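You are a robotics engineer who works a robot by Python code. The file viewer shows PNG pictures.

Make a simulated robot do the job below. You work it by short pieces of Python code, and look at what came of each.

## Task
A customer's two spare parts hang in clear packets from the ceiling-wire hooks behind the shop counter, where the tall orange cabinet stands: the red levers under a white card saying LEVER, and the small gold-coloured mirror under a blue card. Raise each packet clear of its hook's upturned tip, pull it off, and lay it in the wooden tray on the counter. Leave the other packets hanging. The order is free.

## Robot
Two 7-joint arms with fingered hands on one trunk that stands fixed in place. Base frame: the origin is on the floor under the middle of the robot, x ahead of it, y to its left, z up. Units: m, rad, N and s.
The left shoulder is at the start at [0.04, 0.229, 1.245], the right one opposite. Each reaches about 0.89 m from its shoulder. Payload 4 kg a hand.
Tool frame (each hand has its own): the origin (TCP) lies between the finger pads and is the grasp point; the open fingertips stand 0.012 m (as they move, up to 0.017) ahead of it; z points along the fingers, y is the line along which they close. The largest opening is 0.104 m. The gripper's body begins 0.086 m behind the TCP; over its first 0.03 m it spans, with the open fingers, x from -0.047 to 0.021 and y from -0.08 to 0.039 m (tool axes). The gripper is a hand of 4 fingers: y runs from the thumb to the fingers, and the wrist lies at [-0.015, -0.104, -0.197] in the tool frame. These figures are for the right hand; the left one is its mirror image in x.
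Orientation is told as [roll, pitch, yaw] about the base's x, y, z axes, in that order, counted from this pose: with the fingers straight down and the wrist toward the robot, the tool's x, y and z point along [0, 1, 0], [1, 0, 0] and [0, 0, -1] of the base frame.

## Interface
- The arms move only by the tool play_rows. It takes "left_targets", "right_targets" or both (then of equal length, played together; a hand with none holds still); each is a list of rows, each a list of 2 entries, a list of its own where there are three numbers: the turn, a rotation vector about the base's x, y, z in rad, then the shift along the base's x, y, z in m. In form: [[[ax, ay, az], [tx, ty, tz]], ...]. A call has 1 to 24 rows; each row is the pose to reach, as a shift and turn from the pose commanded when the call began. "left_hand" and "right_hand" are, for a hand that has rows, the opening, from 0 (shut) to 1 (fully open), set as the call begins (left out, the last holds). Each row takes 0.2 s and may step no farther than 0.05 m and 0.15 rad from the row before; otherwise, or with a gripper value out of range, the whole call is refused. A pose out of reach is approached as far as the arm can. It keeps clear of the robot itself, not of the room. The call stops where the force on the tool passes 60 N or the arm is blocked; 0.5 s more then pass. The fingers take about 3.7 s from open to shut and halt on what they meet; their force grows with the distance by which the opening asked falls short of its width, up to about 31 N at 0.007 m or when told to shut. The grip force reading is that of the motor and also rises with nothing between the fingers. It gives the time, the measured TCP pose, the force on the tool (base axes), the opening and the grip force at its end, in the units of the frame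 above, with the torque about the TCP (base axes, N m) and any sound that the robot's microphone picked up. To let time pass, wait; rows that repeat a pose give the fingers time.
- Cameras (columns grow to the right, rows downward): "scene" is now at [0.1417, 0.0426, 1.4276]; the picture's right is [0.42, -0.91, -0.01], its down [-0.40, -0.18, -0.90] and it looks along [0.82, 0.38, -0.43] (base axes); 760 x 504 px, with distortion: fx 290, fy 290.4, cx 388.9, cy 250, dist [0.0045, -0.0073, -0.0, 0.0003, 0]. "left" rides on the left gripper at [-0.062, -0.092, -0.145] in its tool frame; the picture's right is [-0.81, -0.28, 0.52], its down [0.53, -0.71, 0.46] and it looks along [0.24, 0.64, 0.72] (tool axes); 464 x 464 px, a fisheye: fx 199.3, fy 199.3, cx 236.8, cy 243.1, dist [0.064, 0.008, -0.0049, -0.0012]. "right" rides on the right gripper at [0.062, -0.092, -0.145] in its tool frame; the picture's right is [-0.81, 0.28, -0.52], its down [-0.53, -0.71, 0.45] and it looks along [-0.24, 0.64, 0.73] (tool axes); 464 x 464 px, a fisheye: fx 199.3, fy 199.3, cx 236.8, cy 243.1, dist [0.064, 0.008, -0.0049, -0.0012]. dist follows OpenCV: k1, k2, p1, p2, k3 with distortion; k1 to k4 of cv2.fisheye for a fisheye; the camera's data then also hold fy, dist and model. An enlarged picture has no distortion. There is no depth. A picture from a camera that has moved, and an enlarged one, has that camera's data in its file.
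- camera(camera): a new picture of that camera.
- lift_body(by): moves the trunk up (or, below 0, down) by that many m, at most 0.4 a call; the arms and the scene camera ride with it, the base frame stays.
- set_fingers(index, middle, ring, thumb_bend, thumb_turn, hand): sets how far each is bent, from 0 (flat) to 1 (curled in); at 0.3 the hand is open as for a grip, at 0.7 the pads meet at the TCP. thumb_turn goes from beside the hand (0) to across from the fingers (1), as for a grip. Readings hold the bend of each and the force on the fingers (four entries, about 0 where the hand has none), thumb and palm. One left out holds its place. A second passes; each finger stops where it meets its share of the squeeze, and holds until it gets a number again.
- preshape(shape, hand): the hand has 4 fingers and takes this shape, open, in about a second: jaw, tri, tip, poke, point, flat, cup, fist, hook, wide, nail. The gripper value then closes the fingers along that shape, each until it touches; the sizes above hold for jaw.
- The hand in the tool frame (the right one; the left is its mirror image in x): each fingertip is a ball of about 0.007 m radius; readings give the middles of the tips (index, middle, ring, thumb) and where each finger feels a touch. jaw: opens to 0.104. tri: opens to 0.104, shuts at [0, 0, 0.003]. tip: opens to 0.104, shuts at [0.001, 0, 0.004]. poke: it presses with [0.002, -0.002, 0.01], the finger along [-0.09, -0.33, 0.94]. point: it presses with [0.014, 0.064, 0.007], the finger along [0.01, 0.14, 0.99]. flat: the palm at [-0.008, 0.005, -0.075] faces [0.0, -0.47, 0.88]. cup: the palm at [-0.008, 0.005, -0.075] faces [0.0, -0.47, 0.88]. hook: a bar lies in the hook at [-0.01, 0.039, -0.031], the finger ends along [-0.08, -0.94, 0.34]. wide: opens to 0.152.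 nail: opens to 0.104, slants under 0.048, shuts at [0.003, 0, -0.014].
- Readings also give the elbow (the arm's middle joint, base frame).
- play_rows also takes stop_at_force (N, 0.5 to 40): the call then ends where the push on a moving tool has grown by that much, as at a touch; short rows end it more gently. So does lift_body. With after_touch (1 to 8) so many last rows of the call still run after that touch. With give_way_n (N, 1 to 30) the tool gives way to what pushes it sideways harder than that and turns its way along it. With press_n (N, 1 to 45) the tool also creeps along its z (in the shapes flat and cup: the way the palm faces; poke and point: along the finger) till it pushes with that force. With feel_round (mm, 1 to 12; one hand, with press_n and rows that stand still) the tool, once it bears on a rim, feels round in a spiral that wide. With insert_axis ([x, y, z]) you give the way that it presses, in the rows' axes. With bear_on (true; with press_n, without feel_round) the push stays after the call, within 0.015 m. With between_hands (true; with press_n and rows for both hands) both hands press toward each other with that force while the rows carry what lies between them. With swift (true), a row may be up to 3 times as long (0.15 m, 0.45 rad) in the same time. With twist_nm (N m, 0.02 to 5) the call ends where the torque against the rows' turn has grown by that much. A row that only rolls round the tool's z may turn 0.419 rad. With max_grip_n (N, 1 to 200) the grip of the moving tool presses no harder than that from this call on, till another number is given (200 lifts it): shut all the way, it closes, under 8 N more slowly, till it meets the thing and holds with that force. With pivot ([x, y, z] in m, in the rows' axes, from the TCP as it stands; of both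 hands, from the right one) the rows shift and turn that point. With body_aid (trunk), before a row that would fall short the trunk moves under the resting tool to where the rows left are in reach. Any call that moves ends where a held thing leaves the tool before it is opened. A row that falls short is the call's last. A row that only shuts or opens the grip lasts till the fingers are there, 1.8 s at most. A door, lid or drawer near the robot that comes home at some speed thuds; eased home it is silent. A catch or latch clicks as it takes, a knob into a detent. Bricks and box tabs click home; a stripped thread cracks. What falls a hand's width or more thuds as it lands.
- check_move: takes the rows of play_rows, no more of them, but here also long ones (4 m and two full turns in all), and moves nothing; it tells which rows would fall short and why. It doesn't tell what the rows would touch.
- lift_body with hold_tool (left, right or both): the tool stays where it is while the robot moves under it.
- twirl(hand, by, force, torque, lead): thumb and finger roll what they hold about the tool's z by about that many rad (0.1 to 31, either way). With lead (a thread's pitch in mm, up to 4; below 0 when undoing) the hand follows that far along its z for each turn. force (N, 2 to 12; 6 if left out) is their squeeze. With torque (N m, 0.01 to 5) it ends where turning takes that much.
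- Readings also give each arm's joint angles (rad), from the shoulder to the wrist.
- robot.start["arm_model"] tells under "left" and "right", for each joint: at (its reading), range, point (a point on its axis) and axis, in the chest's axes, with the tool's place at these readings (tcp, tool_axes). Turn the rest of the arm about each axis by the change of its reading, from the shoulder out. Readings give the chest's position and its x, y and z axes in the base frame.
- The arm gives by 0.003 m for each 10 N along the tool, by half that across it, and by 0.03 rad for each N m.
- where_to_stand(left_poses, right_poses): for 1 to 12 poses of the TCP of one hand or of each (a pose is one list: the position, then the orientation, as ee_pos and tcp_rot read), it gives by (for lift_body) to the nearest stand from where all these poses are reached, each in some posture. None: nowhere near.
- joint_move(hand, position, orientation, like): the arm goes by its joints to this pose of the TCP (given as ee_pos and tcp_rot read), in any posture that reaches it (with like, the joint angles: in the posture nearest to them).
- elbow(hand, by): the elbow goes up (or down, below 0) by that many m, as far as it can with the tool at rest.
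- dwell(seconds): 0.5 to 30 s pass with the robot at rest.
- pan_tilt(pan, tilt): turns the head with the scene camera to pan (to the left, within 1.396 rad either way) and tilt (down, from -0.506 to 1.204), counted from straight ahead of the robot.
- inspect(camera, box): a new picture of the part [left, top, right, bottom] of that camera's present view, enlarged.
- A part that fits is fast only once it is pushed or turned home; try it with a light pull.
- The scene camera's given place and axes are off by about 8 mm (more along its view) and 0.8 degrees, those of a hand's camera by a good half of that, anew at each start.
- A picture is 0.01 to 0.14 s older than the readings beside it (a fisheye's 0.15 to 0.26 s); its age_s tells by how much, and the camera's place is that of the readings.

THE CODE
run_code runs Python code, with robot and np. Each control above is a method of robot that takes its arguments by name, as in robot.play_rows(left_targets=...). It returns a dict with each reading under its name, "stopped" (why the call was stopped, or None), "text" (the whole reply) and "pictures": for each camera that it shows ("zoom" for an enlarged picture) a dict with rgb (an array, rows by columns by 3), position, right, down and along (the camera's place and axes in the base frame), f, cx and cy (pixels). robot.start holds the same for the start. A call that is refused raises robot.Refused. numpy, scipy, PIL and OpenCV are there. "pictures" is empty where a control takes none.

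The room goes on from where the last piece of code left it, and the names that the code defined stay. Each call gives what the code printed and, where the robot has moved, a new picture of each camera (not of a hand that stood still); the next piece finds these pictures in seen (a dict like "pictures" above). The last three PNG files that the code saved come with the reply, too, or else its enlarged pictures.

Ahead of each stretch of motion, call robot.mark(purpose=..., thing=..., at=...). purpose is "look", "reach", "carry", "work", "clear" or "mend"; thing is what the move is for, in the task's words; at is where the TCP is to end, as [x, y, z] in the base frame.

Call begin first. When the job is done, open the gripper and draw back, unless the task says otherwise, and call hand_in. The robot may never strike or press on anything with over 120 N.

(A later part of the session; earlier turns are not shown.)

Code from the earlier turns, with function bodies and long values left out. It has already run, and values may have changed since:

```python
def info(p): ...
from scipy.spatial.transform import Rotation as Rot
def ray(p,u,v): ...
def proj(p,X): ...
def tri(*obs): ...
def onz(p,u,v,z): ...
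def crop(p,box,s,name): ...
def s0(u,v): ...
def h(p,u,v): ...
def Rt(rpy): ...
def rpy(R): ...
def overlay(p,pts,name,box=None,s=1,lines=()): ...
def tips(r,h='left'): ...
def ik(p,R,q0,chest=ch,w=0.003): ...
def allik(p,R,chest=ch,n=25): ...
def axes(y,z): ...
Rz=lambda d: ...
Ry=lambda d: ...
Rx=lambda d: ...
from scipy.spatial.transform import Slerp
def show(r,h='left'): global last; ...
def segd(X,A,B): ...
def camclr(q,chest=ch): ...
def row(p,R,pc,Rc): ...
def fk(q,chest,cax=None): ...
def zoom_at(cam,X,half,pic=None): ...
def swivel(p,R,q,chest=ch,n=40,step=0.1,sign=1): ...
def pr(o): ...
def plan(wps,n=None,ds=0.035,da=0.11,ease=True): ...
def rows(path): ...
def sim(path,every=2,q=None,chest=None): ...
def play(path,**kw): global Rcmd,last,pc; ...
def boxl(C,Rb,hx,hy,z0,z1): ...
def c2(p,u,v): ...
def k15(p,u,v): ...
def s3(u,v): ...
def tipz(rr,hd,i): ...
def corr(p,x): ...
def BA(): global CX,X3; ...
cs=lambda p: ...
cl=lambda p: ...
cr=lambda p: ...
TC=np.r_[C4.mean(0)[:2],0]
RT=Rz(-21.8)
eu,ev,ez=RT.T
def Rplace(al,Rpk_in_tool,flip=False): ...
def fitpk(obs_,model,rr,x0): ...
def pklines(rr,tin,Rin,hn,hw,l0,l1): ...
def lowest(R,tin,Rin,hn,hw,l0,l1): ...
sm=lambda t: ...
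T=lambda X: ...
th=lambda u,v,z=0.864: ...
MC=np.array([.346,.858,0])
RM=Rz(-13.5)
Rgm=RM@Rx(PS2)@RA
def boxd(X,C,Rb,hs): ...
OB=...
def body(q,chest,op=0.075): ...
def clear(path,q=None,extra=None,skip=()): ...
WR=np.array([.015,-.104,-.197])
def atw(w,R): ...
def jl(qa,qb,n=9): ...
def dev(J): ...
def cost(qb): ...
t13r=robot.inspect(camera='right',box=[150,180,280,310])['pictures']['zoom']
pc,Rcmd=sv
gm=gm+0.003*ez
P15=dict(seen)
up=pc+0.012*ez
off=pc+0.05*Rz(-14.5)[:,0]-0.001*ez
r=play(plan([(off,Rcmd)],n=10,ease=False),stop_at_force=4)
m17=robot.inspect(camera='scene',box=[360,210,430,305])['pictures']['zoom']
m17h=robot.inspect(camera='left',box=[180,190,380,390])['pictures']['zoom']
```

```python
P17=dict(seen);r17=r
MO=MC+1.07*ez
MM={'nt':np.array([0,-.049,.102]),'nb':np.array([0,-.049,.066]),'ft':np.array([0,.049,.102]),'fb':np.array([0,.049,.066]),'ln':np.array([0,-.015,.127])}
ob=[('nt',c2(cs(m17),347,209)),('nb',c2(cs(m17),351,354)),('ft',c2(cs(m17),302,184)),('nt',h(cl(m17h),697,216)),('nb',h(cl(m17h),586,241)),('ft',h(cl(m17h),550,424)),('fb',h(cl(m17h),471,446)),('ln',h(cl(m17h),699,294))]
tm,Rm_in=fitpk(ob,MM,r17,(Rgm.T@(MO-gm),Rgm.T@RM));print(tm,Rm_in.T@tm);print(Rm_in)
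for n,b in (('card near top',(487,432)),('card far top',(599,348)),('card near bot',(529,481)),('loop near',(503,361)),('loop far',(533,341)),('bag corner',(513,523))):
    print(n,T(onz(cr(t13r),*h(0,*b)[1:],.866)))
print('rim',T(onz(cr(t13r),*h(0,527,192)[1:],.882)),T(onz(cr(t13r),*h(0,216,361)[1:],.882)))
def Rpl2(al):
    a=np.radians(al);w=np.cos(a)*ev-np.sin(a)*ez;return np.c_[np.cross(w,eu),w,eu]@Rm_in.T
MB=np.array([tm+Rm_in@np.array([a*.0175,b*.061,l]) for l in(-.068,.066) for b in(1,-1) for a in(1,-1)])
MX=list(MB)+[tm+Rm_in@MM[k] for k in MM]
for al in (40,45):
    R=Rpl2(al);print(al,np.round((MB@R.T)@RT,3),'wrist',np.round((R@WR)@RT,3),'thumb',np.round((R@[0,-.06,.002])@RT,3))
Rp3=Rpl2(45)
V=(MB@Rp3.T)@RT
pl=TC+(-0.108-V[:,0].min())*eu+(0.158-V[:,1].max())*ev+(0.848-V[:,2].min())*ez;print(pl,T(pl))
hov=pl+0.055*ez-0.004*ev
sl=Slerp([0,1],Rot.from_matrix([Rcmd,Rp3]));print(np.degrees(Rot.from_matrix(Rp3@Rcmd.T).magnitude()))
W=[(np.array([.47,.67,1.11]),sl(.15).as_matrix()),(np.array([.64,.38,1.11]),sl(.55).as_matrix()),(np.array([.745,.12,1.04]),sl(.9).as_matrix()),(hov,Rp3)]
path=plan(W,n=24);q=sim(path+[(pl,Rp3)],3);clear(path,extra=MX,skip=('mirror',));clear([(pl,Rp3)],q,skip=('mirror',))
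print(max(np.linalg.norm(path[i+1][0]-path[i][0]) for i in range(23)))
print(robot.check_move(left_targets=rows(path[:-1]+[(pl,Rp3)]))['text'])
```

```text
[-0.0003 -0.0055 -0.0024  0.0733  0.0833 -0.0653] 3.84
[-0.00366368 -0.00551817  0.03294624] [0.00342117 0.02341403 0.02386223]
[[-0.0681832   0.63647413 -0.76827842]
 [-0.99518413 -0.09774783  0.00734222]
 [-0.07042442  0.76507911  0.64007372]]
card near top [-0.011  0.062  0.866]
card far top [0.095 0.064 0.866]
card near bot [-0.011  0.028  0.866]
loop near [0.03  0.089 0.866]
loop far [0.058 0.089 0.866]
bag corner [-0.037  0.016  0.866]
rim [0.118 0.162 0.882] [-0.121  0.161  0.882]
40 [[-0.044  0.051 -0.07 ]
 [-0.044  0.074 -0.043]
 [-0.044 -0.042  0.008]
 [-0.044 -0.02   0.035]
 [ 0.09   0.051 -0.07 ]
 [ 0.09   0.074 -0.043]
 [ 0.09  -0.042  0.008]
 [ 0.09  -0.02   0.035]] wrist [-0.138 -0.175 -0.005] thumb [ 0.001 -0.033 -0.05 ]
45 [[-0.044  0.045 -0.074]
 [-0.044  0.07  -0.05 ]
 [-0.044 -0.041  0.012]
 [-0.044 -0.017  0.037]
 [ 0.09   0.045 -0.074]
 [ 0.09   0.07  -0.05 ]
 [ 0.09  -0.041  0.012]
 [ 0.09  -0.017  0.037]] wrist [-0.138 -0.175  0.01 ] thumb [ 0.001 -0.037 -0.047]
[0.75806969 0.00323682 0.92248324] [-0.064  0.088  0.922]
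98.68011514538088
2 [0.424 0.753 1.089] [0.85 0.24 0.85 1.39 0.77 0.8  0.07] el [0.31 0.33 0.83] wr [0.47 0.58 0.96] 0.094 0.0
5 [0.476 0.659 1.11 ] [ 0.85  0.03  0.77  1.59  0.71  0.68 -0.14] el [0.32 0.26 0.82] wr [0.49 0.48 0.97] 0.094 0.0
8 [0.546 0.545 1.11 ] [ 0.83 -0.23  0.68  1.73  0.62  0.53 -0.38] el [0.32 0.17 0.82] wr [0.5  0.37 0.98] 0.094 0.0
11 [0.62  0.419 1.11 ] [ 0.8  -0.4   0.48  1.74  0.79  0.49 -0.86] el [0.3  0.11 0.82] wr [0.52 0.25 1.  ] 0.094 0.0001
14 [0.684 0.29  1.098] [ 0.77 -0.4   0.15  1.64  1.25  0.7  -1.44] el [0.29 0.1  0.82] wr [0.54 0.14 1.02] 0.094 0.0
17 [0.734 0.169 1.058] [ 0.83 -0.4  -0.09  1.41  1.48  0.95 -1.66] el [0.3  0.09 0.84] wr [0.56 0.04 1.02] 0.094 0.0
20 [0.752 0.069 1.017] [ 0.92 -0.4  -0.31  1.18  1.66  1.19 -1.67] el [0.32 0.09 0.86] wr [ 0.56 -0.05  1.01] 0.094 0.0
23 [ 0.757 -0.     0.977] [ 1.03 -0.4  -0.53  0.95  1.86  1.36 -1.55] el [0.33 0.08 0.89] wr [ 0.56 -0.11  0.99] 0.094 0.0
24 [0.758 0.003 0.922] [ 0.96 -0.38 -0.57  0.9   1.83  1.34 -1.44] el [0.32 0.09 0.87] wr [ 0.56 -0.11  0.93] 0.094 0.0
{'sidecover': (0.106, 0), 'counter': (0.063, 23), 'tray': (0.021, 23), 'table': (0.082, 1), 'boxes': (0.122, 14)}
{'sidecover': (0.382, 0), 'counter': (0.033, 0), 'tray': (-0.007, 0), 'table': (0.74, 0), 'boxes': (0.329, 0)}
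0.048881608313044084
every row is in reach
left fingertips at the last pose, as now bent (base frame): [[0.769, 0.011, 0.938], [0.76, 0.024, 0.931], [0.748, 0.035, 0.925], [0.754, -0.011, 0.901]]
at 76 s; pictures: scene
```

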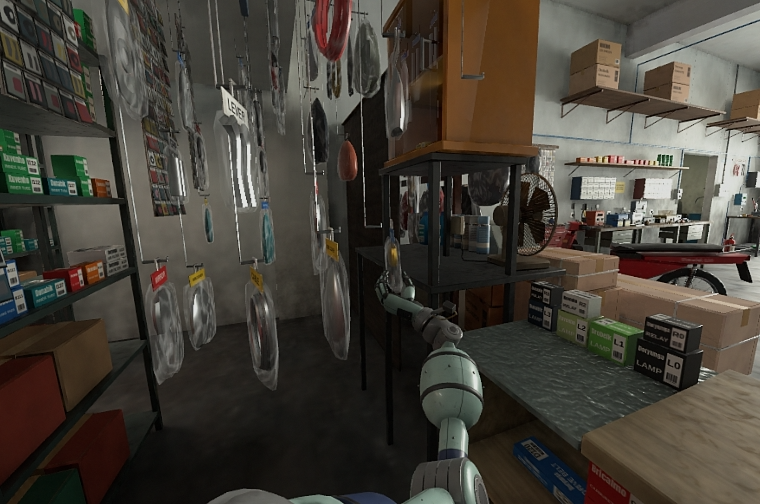

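```python
Rm_in=Slerp([0,1],Rot.from_matrix([Rgm.T@RM,Rm_in]))(0.55).as_matrix()
MB=np.array([tm+Rm_in@np.array([a*.0175,b*.061,l]) for l in(-.068,.066) for b in(1,-1) for a in(1,-1)])
MX=list(MB)+[tm+Rm_in@MM[k] for k in MM]
OB['nearrim']=(TC-.126*eu+.86*ez,RT,np.array([.006,.177,.022]))
Rp3=Rpl2(50);V=(MB@Rp3.T)@RT
pl=TC+(-0.105-V[:,0].min())*eu+(0.155-V[:,1].max())*ev+(0.848-V[:,2].min())*ez;print(pl,T(pl),(Rp3@WR)@RT)
hov=pl+0.055*ez
sl=Slerp([0,1],Rot.from_matrix([Rcmd,Rp3]))
W=[(np.array([.46,.67,1.105]),sl(.15).as_matrix()),(np.array([.64,.38,1.11]),sl(.55).as_matrix()),(np.array([.745,.12,1.04]),sl(.9).as_matrix()),(hov,Rp3)]
path=plan(W,n=24);q=sim(path+[(pl,Rp3)],6);clear(path,extra=MX,skip=('mirror',));clear([(pl,Rp3),(pl-.018*ez,Rp3),(pl-.018*ez-.06*ev,Rp3)],q,skip=('mirror',))
st=max(np.linalg.norm(path[i+1][0]-path[i][0]) for i in range(23));print(st)
ck=robot.check_move(left_targets=rows(path))['text'];print(ck)
if ck.startswith('every row') and st<0.05:
    robot.mark(purpose="carry",thing="the gold mirror packet to the wooden tray",at=hov.tolist())
    robot.pan_tilt(pan=0.0,tilt=0.5)
    r=play(path);show(r)
```

```text
[0.7623519  0.0035182  0.92724857] [-0.06   0.09   0.927] [-0.13269453 -0.17577481  0.03667942]
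5 [0.468 0.655 1.106] [ 0.84 -0.01  0.8   1.66  0.73  0.62 -0.18] el [0.32 0.25 0.82] wr [0.48 0.47 0.97] 0.094 0.0
11 [0.618 0.42  1.11 ] [ 0.81 -0.4   0.45  1.77  1.    0.52 -1.06] el [0.3  0.11 0.83] wr [0.52 0.25 1.01] 0.094 0.0001
17 [0.731 0.173 1.06 ] [ 0.87 -0.4  -0.1   1.42  1.59  1.07 -1.72] el [0.31 0.09 0.85] wr [0.56 0.03 1.04] 0.094 0.0
23 [0.762 0.004 0.982] [ 1.12 -0.4  -0.53  0.89  2.02  1.44 -1.54] el [0.34 0.08 0.92] wr [ 0.57 -0.11  1.02] 0.094 0.0
24 [0.762 0.004 0.927] [ 1.04 -0.39 -0.56  0.86  1.99  1.42 -1.44] el [0.33 0.08 0.89] wr [ 0.57 -0.11  0.96] 0.094 0.0
{'sidecover': (0.105, 0), 'counter': (0.063, 23), 'tray': (0.021, 23), 'table': (0.085, 1), 'boxes': (0.12, 14), 'nearrim': (0.026, 23)}
{'sidecover': (0.382, 0), 'counter': (0.025, 1), 'tray': (-0.017, 1), 'table': (0.739, 1), 'boxes': (0.326, 1), 'nearrim': (0.026, 1)}
0.04863970183991102
every row is in reach
left fingertips at the last pose, as now bent (base frame): [[0.774, 0.013, 0.996], [0.764, 0.025, 0.988], [0.752, 0.035, 0.982], [0.757, -0.013, 0.963]]
stopped: None
time 82.9
left_ee_pos [0.763, 0.0055, 0.9826]
left_tcp_rot [-0.649, -0.753, 1.183]
left_contact_force [-0.6, 0.3, -0.6]
left_torque [-0.01, 0.08, -0.04]
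left_opening 0.0272
left_gripper_force 17.8
left_shape jaw
left_bend [0.61, 0.61, 0.62, 0.55, 1.0]
left_finger forces [9.6, 4.4, 4.4, 0.0, 19.2, 0.0]
left_fingertips [[-0.0062, 0.0189, 0.0039], [0.0109, 0.0195, 0.0036], [0.0274, 0.0179, -0.0001], [0.0004, -0.0257, 0.0023]]
left_touch [[-0.006, 0.0143, 0.0039], [0.0113, 0.0138, 0.0048], [0.0274, 0.0139, 0.0004], [0.0001, -0.0219, 0.0032]]
left_joint angles [1.354, -0.19, -1.155, 0.899, 2.702, 1.681, -1.311]
left_elbow [0.367, 0.1363, 0.9746]
left joints allow a turn about the tool's z of [1.047, -0.175]
trunk travel left (down, up) [-0.239, 0.268]
chest position [0.0137, 0.0007, 1.0332]
head pan, tilt [0.002, 0.499]
at 83 s; pictures: scene, left
```

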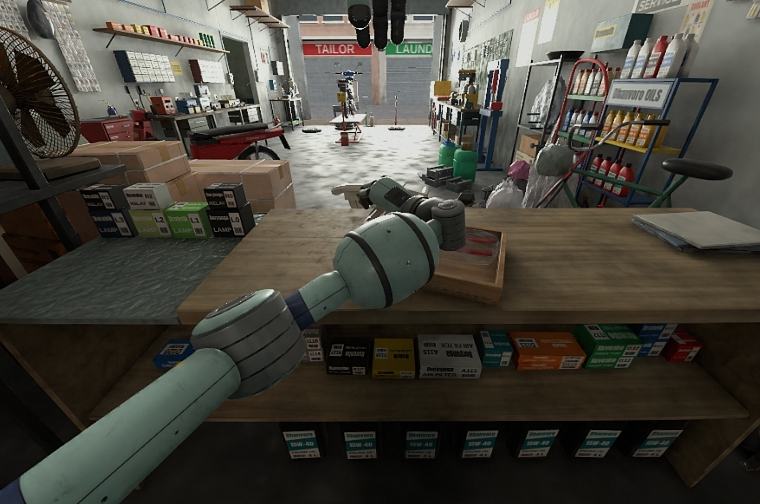

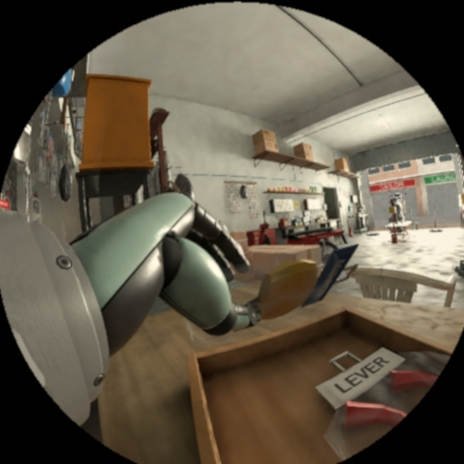

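```python
P18=dict(seen);r18=r
TL=boxl(TC-.002*ev,RT,.12,.164,.848,.882)
PM=pklines(r,tm,Rm_in,.0175,.061,-.068,.066)+pklines(r,tm,Rm_in,.0005,.049,.066,.102)
t18r=robot.inspect(camera='right',box=[160,190,240,270])['pictures']['zoom']
t18=robot.inspect(camera='left',box=[180,190,380,390])['pictures']['zoom']
t18s=robot.inspect(camera='scene',box=[340,160,440,260])['pictures']['zoom']
overlay(cr(t18r),[],'a.png',None,2,TL+PM);overlay(cl(t18),[],'b.png',None,2,TL+PM);overlay(cs(t18s),[],'c.png',None,1.5,PM)
print(np.round(np.array([(a-TC)@RT for a,b in PM])[:8],3))
```

```text
[[-0.105  0.13   0.903]
 [-0.105  0.052  0.997]
 [-0.105  0.079  1.019]
 [-0.105  0.157  0.926]
 [ 0.029  0.131  0.903]
 [ 0.029  0.052  0.997]
 [ 0.029  0.079  1.019]
 [ 0.029  0.157  0.926]]
at 83 s; pictures: a.png, b.png, c.png
```

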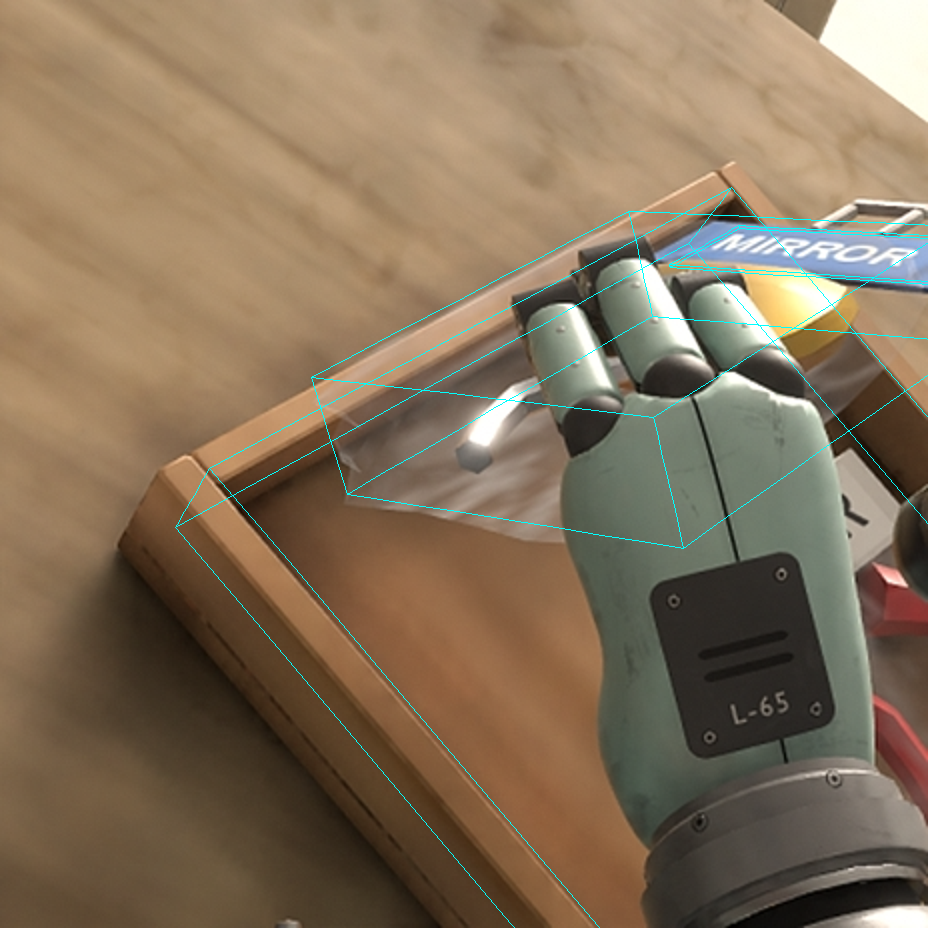

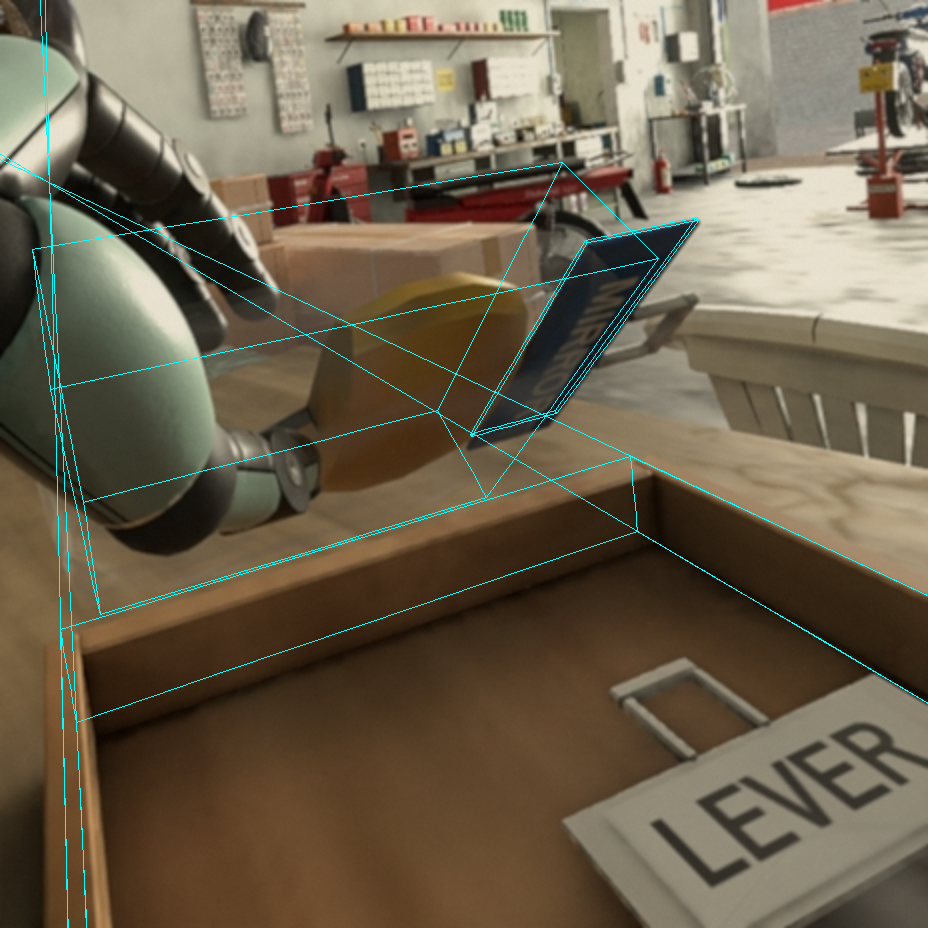

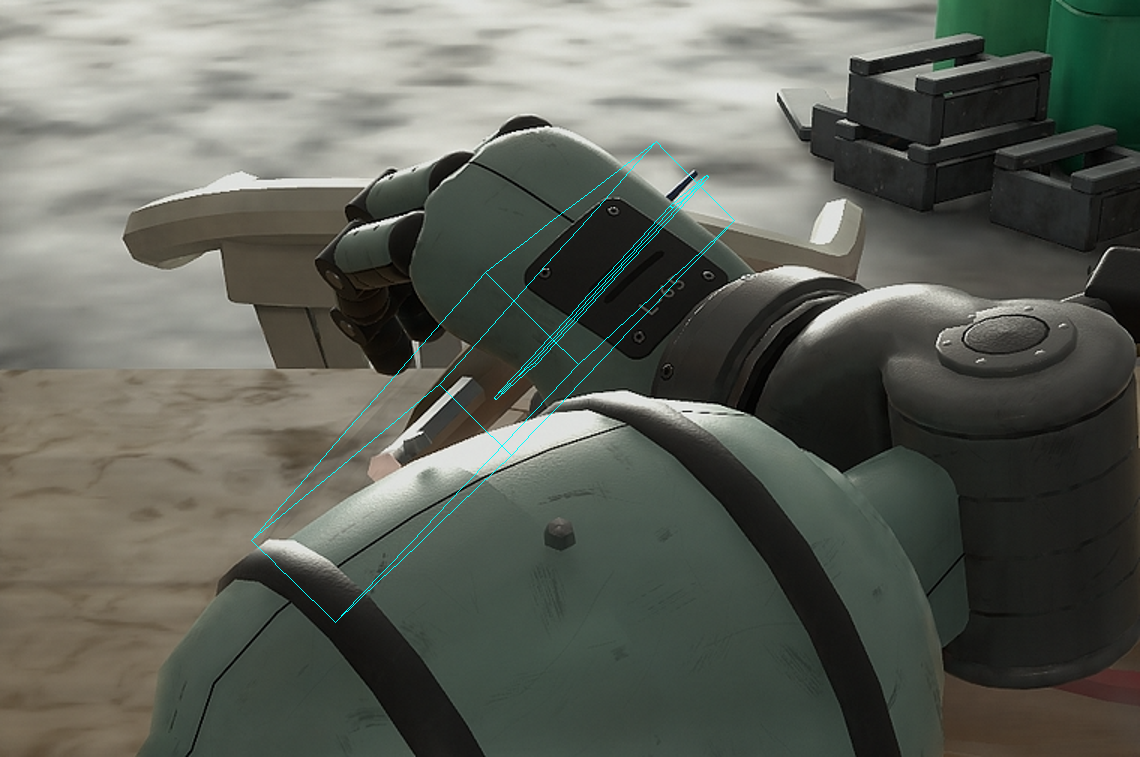

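```python
pl2=pl-0.004*ev
print(robot.check_move(left_targets=rows([(pl2,Rp3),(pl2-.018*ez,Rp3),(pl2-.018*ez-.06*ev-.012*eu,Rp3),(pl2+.08*ez-.06*ev-.05*eu,Rp3)]))['text'])
robot.mark(purpose="carry",thing="the gold mirror packet into the wooden tray",at=pl2.tolist())
r=play(plan([(pl2+0.022*ez,Rp3)],n=3));print(r['stopped'],r['left_ee_pos'],r['left_contact_force'])
r=play(plan([(pl2-0.008*ez,Rp3)],n=9,ease=False),stop_at_force=2.5);show(r)
PM=pklines(r,tm,Rm_in,.0175,.061,-.068,.066);print(np.round(np.array([(a-TC)@RT for a,b in PM])[:8],3))
t19r=robot.inspect(camera='right',box=[160,195,240,275])['pictures']['zoom']
t19=robot.inspect(camera='left',box=[170,190,400,420])['pictures']['zoom']
overlay(cr(t19r),[],'a.png',None,2,PM);overlay(cl(t19),[],'b.png',None,2)
```

```text
every row is in reach
left fingertips at the last pose, as now bent (base frame): [[0.704, -0.028, 1.021], [0.694, -0.016, 1.013], [0.681, -0.007, 1.008], [0.687, -0.054, 0.988]]
None [0.7606, 0.0012, 0.9484] [0.3, -0.5, -0.7]
stopped: stopped in row 9 (left hand): the force on the tool changed by as much as was asked; the commanded pose now lies on the row's line, as far along as the tool got
time 86.9
left_ee_pos [0.7608, -0.0006, 0.9271]
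left_tcp_rot [-0.646, -0.755, 1.181]
left_contact_force [0.4, 0.5, -0.9]
left_torque [0.03, 0.02, 0.0]
left_opening 0.0259
left_gripper_force 18.1
left_shape jaw
left_bend [0.6, 0.61, 0.62, 0.56, 1.0]
left_finger forces [9.4, 4.0, 4.0, 0.0, 17.8, 0.1]
left_fingertips [[-0.0062, 0.0189, 0.0039], [0.01, 0.0181, 0.0038], [0.0274, 0.0179, -0.0001], [-0.0003, -0.0274, 0.0028]]
left_touch [[-0.0066, 0.0151, 0.0039], [0.0102, 0.0144, 0.0037], [0.0274, 0.0135, -0.0003], [0.0004, -0.0215, 0.0032]]
left_joint angles [1.29, -0.199, -1.234, 0.857, 2.707, 1.667, -1.206]
left_elbow [0.3621, 0.1312, 0.9521]
left joints allow a turn about the tool's z of [1.222, -0.175]
trunk travel left (down, up) [-0.239, 0.268]
chest position [0.0135, 0.0005, 1.0334]
head pan, tilt [0.002, 0.499]
stopped in row 9 (left hand) the force on the tool changed by as much as was asked; the commanded pose now lies on the row's line, as far along as the tool got
[[-0.105  0.124  0.848]
 [-0.105  0.045  0.941]
 [-0.105  0.072  0.964]
 [-0.105  0.151  0.871]
 [ 0.029  0.124  0.848]
 [ 0.029  0.045  0.941]
 [ 0.029  0.072  0.963]
 [ 0.029  0.151  0.87 ]]
at 87 s; pictures: scene, left, a.png, b.png
```

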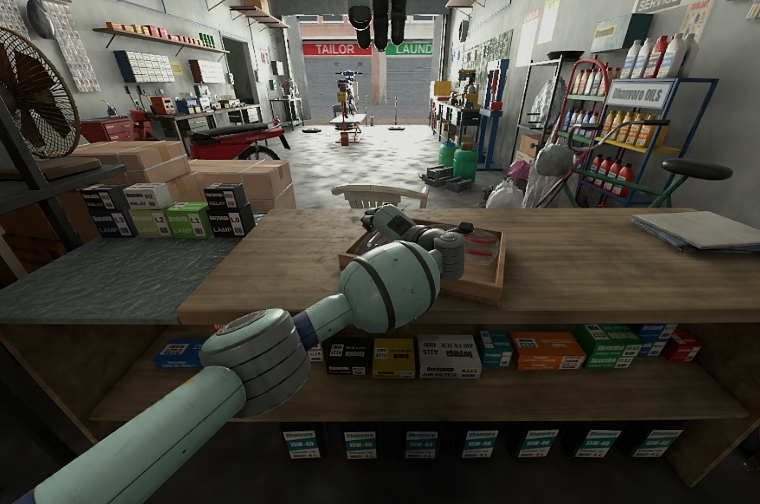

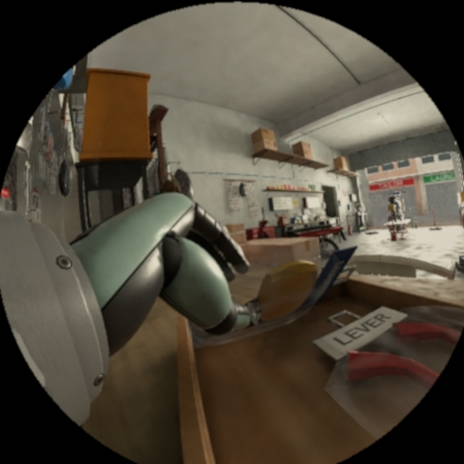

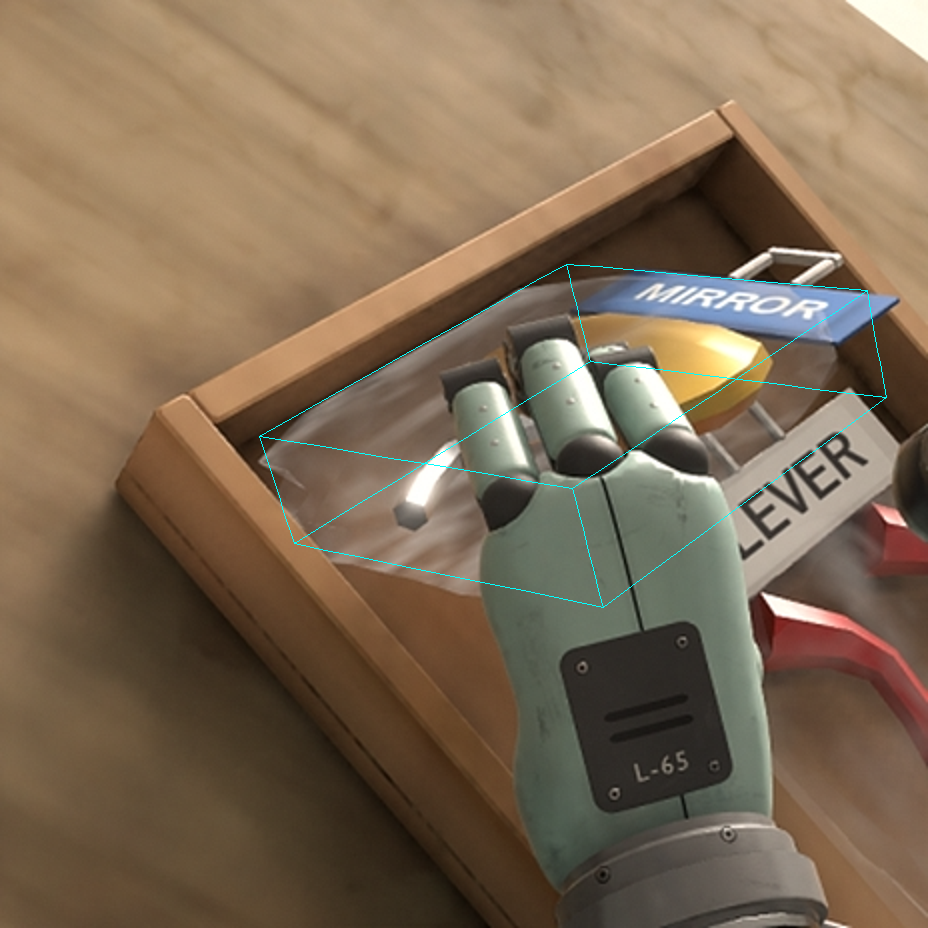

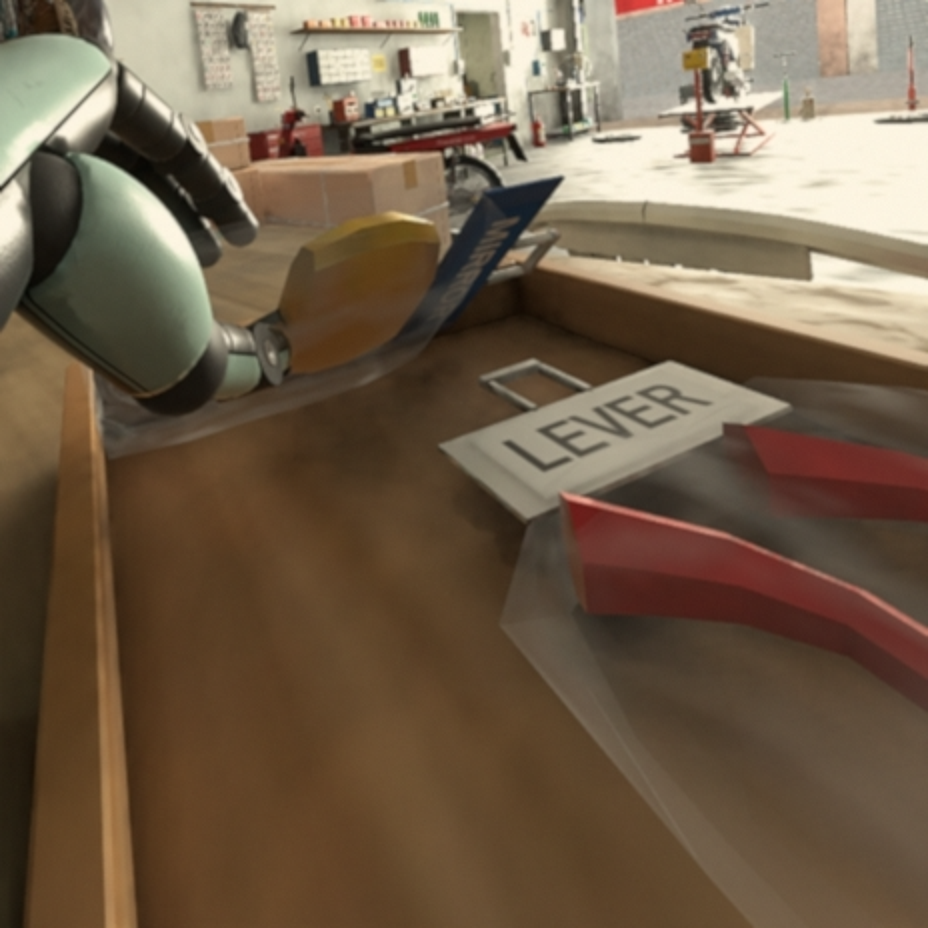

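```python
p=pc.copy();R=Rcmd.copy()
path=[]
for i in range(1,19):
    s_=sm(np.clip((i-1)/9,0,1));b=sm(np.clip((i-9)/9,0,1))
    path.append((p-0.019*s_*ez+0.008*s_*ev-b*(0.06*ev+0.004*eu),R))
print(robot.check_move(left_targets=rows(path))['text'])
robot.mark(purpose="clear",thing="the gold mirror packet in the tray",at=path[-1][0].tolist())
r=play(path,left_hand=1.0);show(r);print(T(tips(r)[3]))
t20r=robot.inspect(camera='right',box=[160,195,250,285])['pictures']['zoom']
t20=robot.inspect(camera='left',box=[170,190,400,420])['pictures']['zoom']
overlay(cr(t20r),[],'a.png',None,2);overlay(cl(t20),[],'b.png',None,2)
```

```text
every row is in reach
left fingertips at the last pose, as now bent (base frame): [[0.75, -0.037, 0.92], [0.74, -0.026, 0.913], [0.727, -0.016, 0.907], [0.733, -0.064, 0.887]]
stopped: None
time 95.8
left_ee_pos [0.7364, -0.0471, 0.9078]
left_tcp_rot [-0.649, -0.753, 1.184]
left_contact_force [-1.1, -0.3, 0.2]
left_torque [0.02, -0.01, 0.01]
left_opening 0.104
left_gripper_force 0.1
left_shape jaw
left_bend [0.3, 0.3, 0.3, 0.3, 0.97]
left_finger forces [0.1, 0.0, 0.0, 0.0, 0.1, 0.1]
left_fingertips [[-0.0057, 0.059, 0.0035], [0.0103, 0.0585, 0.0033], [0.0278, 0.0604, 0.0012], [0.0003, -0.0595, 0.0014]]
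left_joint angles [1.255, -0.326, -1.225, 0.752, 2.644, 1.686, -1.169]
left_elbow [0.3465, 0.0901, 0.947]
left joints allow a turn about the tool's z of [1.222, 0.0]
trunk travel left (down, up) [-0.239, 0.268]
chest position [0.0136, 0.0005, 1.0334]
head pan, tilt [0.002, 0.499]
[-0.065 -0.009  0.866]
at 96 s; pictures: scene, left, a.png, b.png
```

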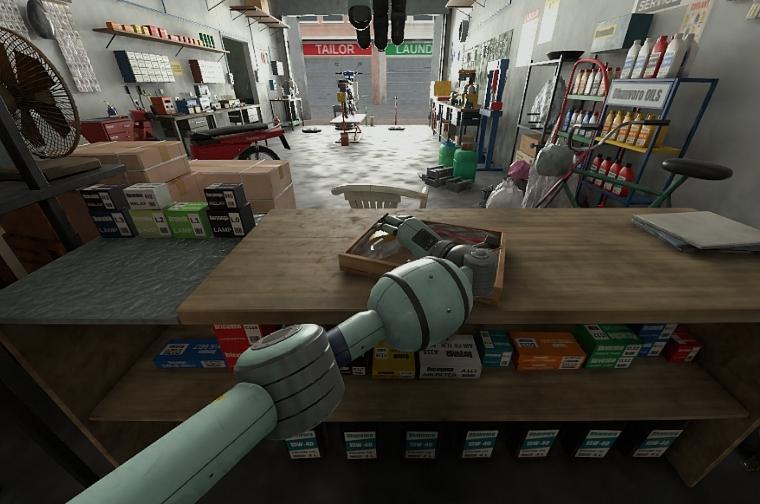

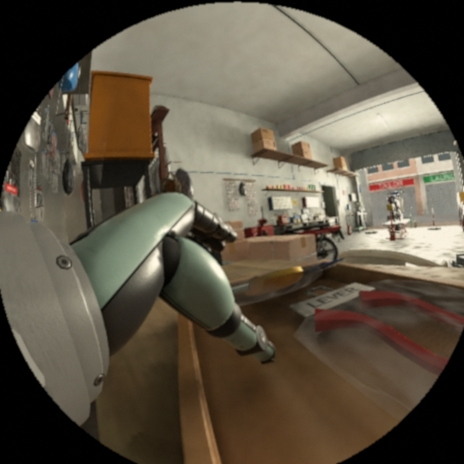

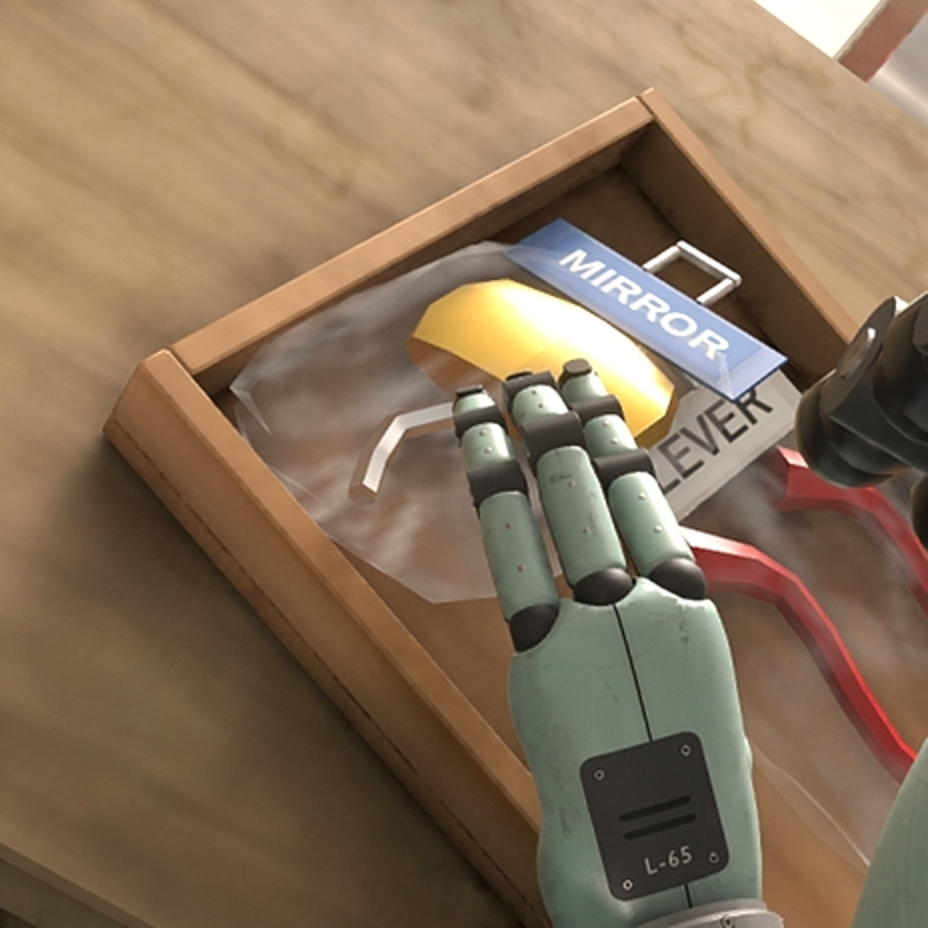

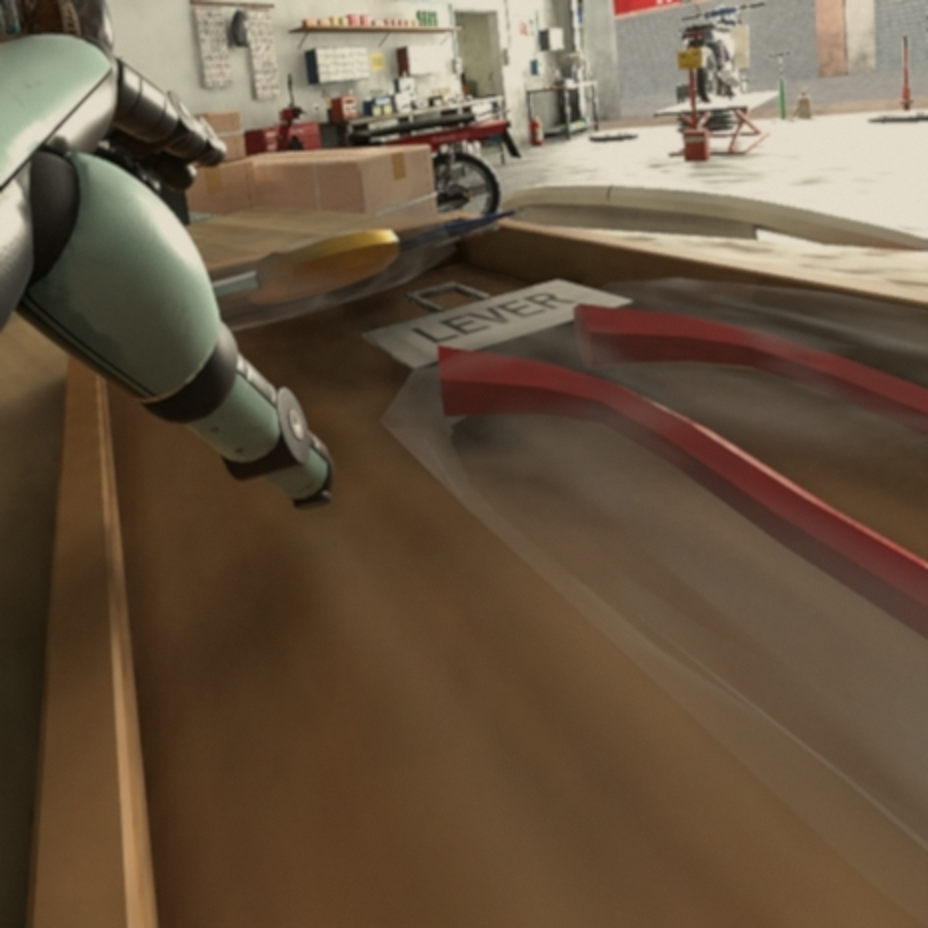

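```python
P20=dict(seen);r20=r
t20s=robot.inspect(camera='scene',box=[335,205,425,285])['pictures']['zoom']
t20h=robot.inspect(camera='left',box=[280,240,360,320])['pictures']['zoom']
overlay(cs(t20s),[],'a.png',None,1.5);overlay(cl(t20h),[],'b.png',None,2)
X,e=tri(h(cr(t20r),789,359),h(cl(t20),516,212));print('card near top',T(X),e)
X,e=tri(h(cr(t20r),735,402),h(cl(t20),444,223));print('card near bot',T(X),e)
for z in (.865,.87,.875):print('far top',T(onz(cr(t20r),*h(0,561,218)[1:],z)),T(onz(cr(t20r),*h(0,502,251)[1:],z)))
```

```text
card near top [0.066 0.048 0.904] [0.0005, 0.0005]
card near bot [0.028 0.046 0.906] [0.0007, 0.0007]
far top [0.06  0.147 0.865] [0.026 0.147 0.865]
far top [0.056 0.146 0.87 ] [0.022 0.146 0.87 ]
far top [0.051 0.144 0.875] [0.017 0.145 0.875]
at 96 s; pictures: a.png, b.png
```

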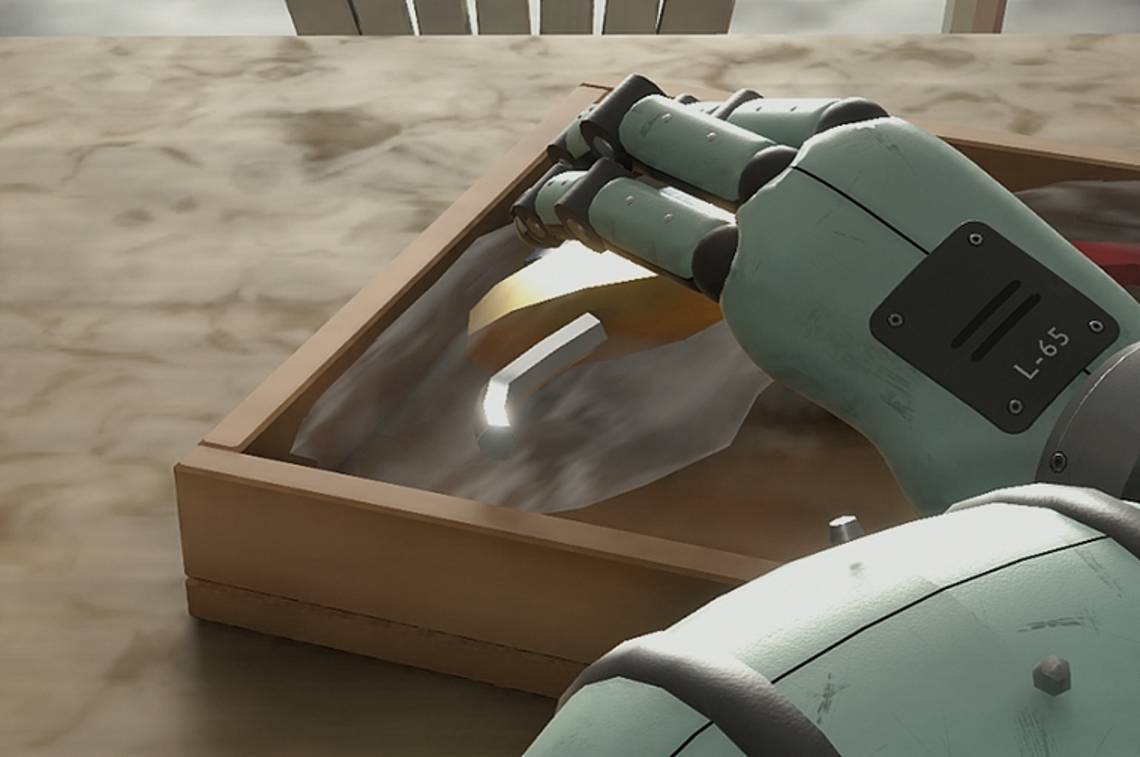

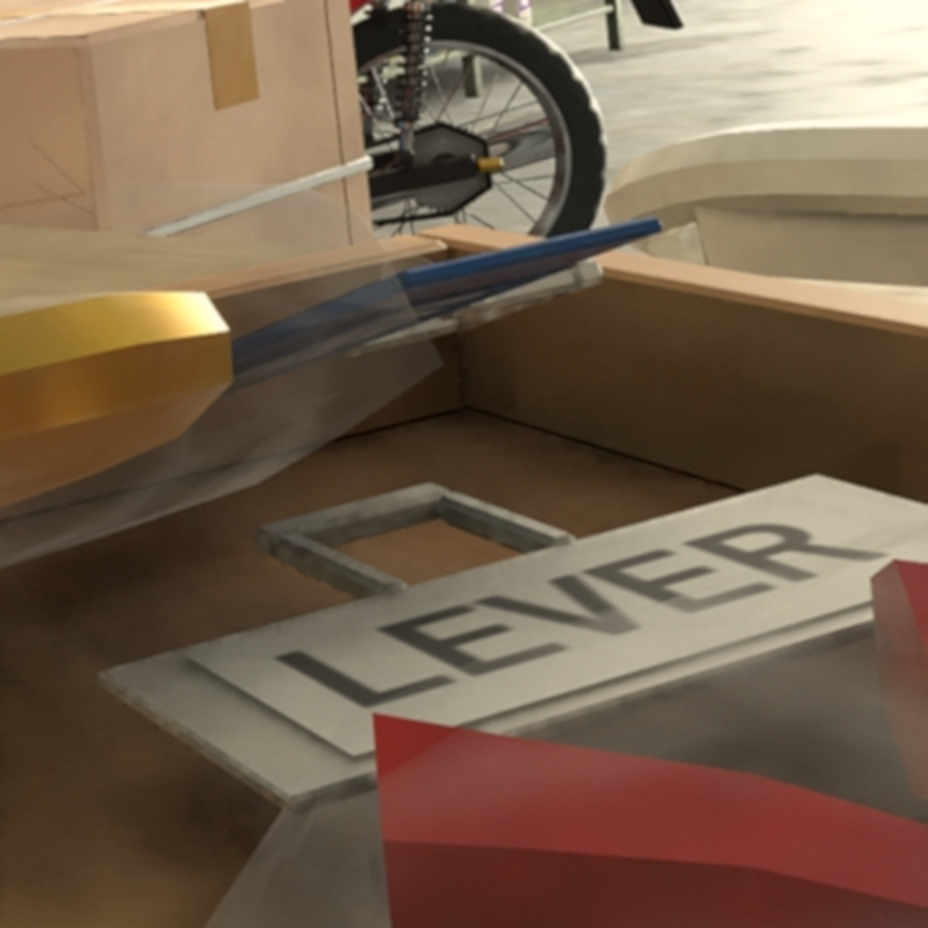

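```python
end=pc+0.13*ez-0.10*eu+0.04*ev
path=plan([(pc+0.06*ez-0.015*eu,Rcmd),(end,Rcmd)],n=7)
ck=robot.check_move(left_targets=rows(path))['text'];print(ck);q=sim(path,3)
if ck.startswith('every row'):
    robot.mark(purpose="clear",thing="the wooden tray with both packets",at=end.tolist())
    r=play(path);show(r)
    fl=robot.camera(camera='left')['pictures']['left']
    a=zoom_at('left',TC+.87*ez,75,fl);crop(a,(0,0,464,464),2,'a.png')
    b=robot.inspect(camera='left',box=[0,70,170,240])['pictures']['zoom'];crop(b,(0,0,464,464),2,'b.png')
    c=robot.inspect(camera='scene',box=[330,200,520,320])['pictures']['zoom'];overlay(cs(c),[],'c.png',None,1.5,TL)
```

```text
every row is in reach
left fingertips at the last pose, as now bent (base frame): [[0.682, 0.064, 1.078], [0.673, 0.076, 1.07], [0.661, 0.087, 1.065], [0.645, -0.013, 0.995]]
2 [ 0.72  -0.039  0.977] [ 1.33 -0.26 -1.18  0.96  2.67  1.8  -1.32] el [0.37 0.11 0.96] wr [ 0.53 -0.15  1.01] 0.094 0.0
5 [0.673 0.011 1.031] [ 1.34 -0.06 -1.15  1.39  2.69  2.01 -1.5 ] el [0.39 0.18 0.96] wr [ 0.48 -0.1   1.07] 0.094 0.0
6 [0.66  0.027 1.038] [ 1.27 -0.05 -1.05  1.49  2.56  2.01 -1.62] el [0.38 0.19 0.94] wr [ 0.47 -0.09  1.07] 0.094 0.0
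stopped: None
time 97.7
left_ee_pos [0.6603, 0.0264, 1.0356]
left_tcp_rot [-0.651, -0.753, 1.18]
left_contact_force [0.3, -0.6, -0.1]
left_torque [0.0, -0.02, -0.01]
left_opening 0.1041
left_gripper_force 0.1
left_shape jaw
left_bend [0.3, 0.3, 0.3, 0.3, 0.97]
left_finger forces [0.1, 0.1, 0.1, 0.0, 0.0, 0.0]
left_fingertips [[-0.0057, 0.059, 0.0035], [0.0103, 0.0585, 0.0033], [0.0278, 0.0604, 0.0012], [0.0003, -0.0595, 0.0014]]
left_joint angles [1.33, -0.012, -1.138, 1.499, 2.677, 2.046, -1.538]
left_elbow [0.3789, 0.1983, 0.9641]
left joints allow a turn about the tool's z of [1.222, -0.524]
trunk travel left (down, up) [-0.239, 0.268]
chest position [0.0148, 0.0001, 1.0333]
head pan, tilt [0.002, 0.499]
at 98 s; pictures: scene, left, a.png, b.png, c.png
```

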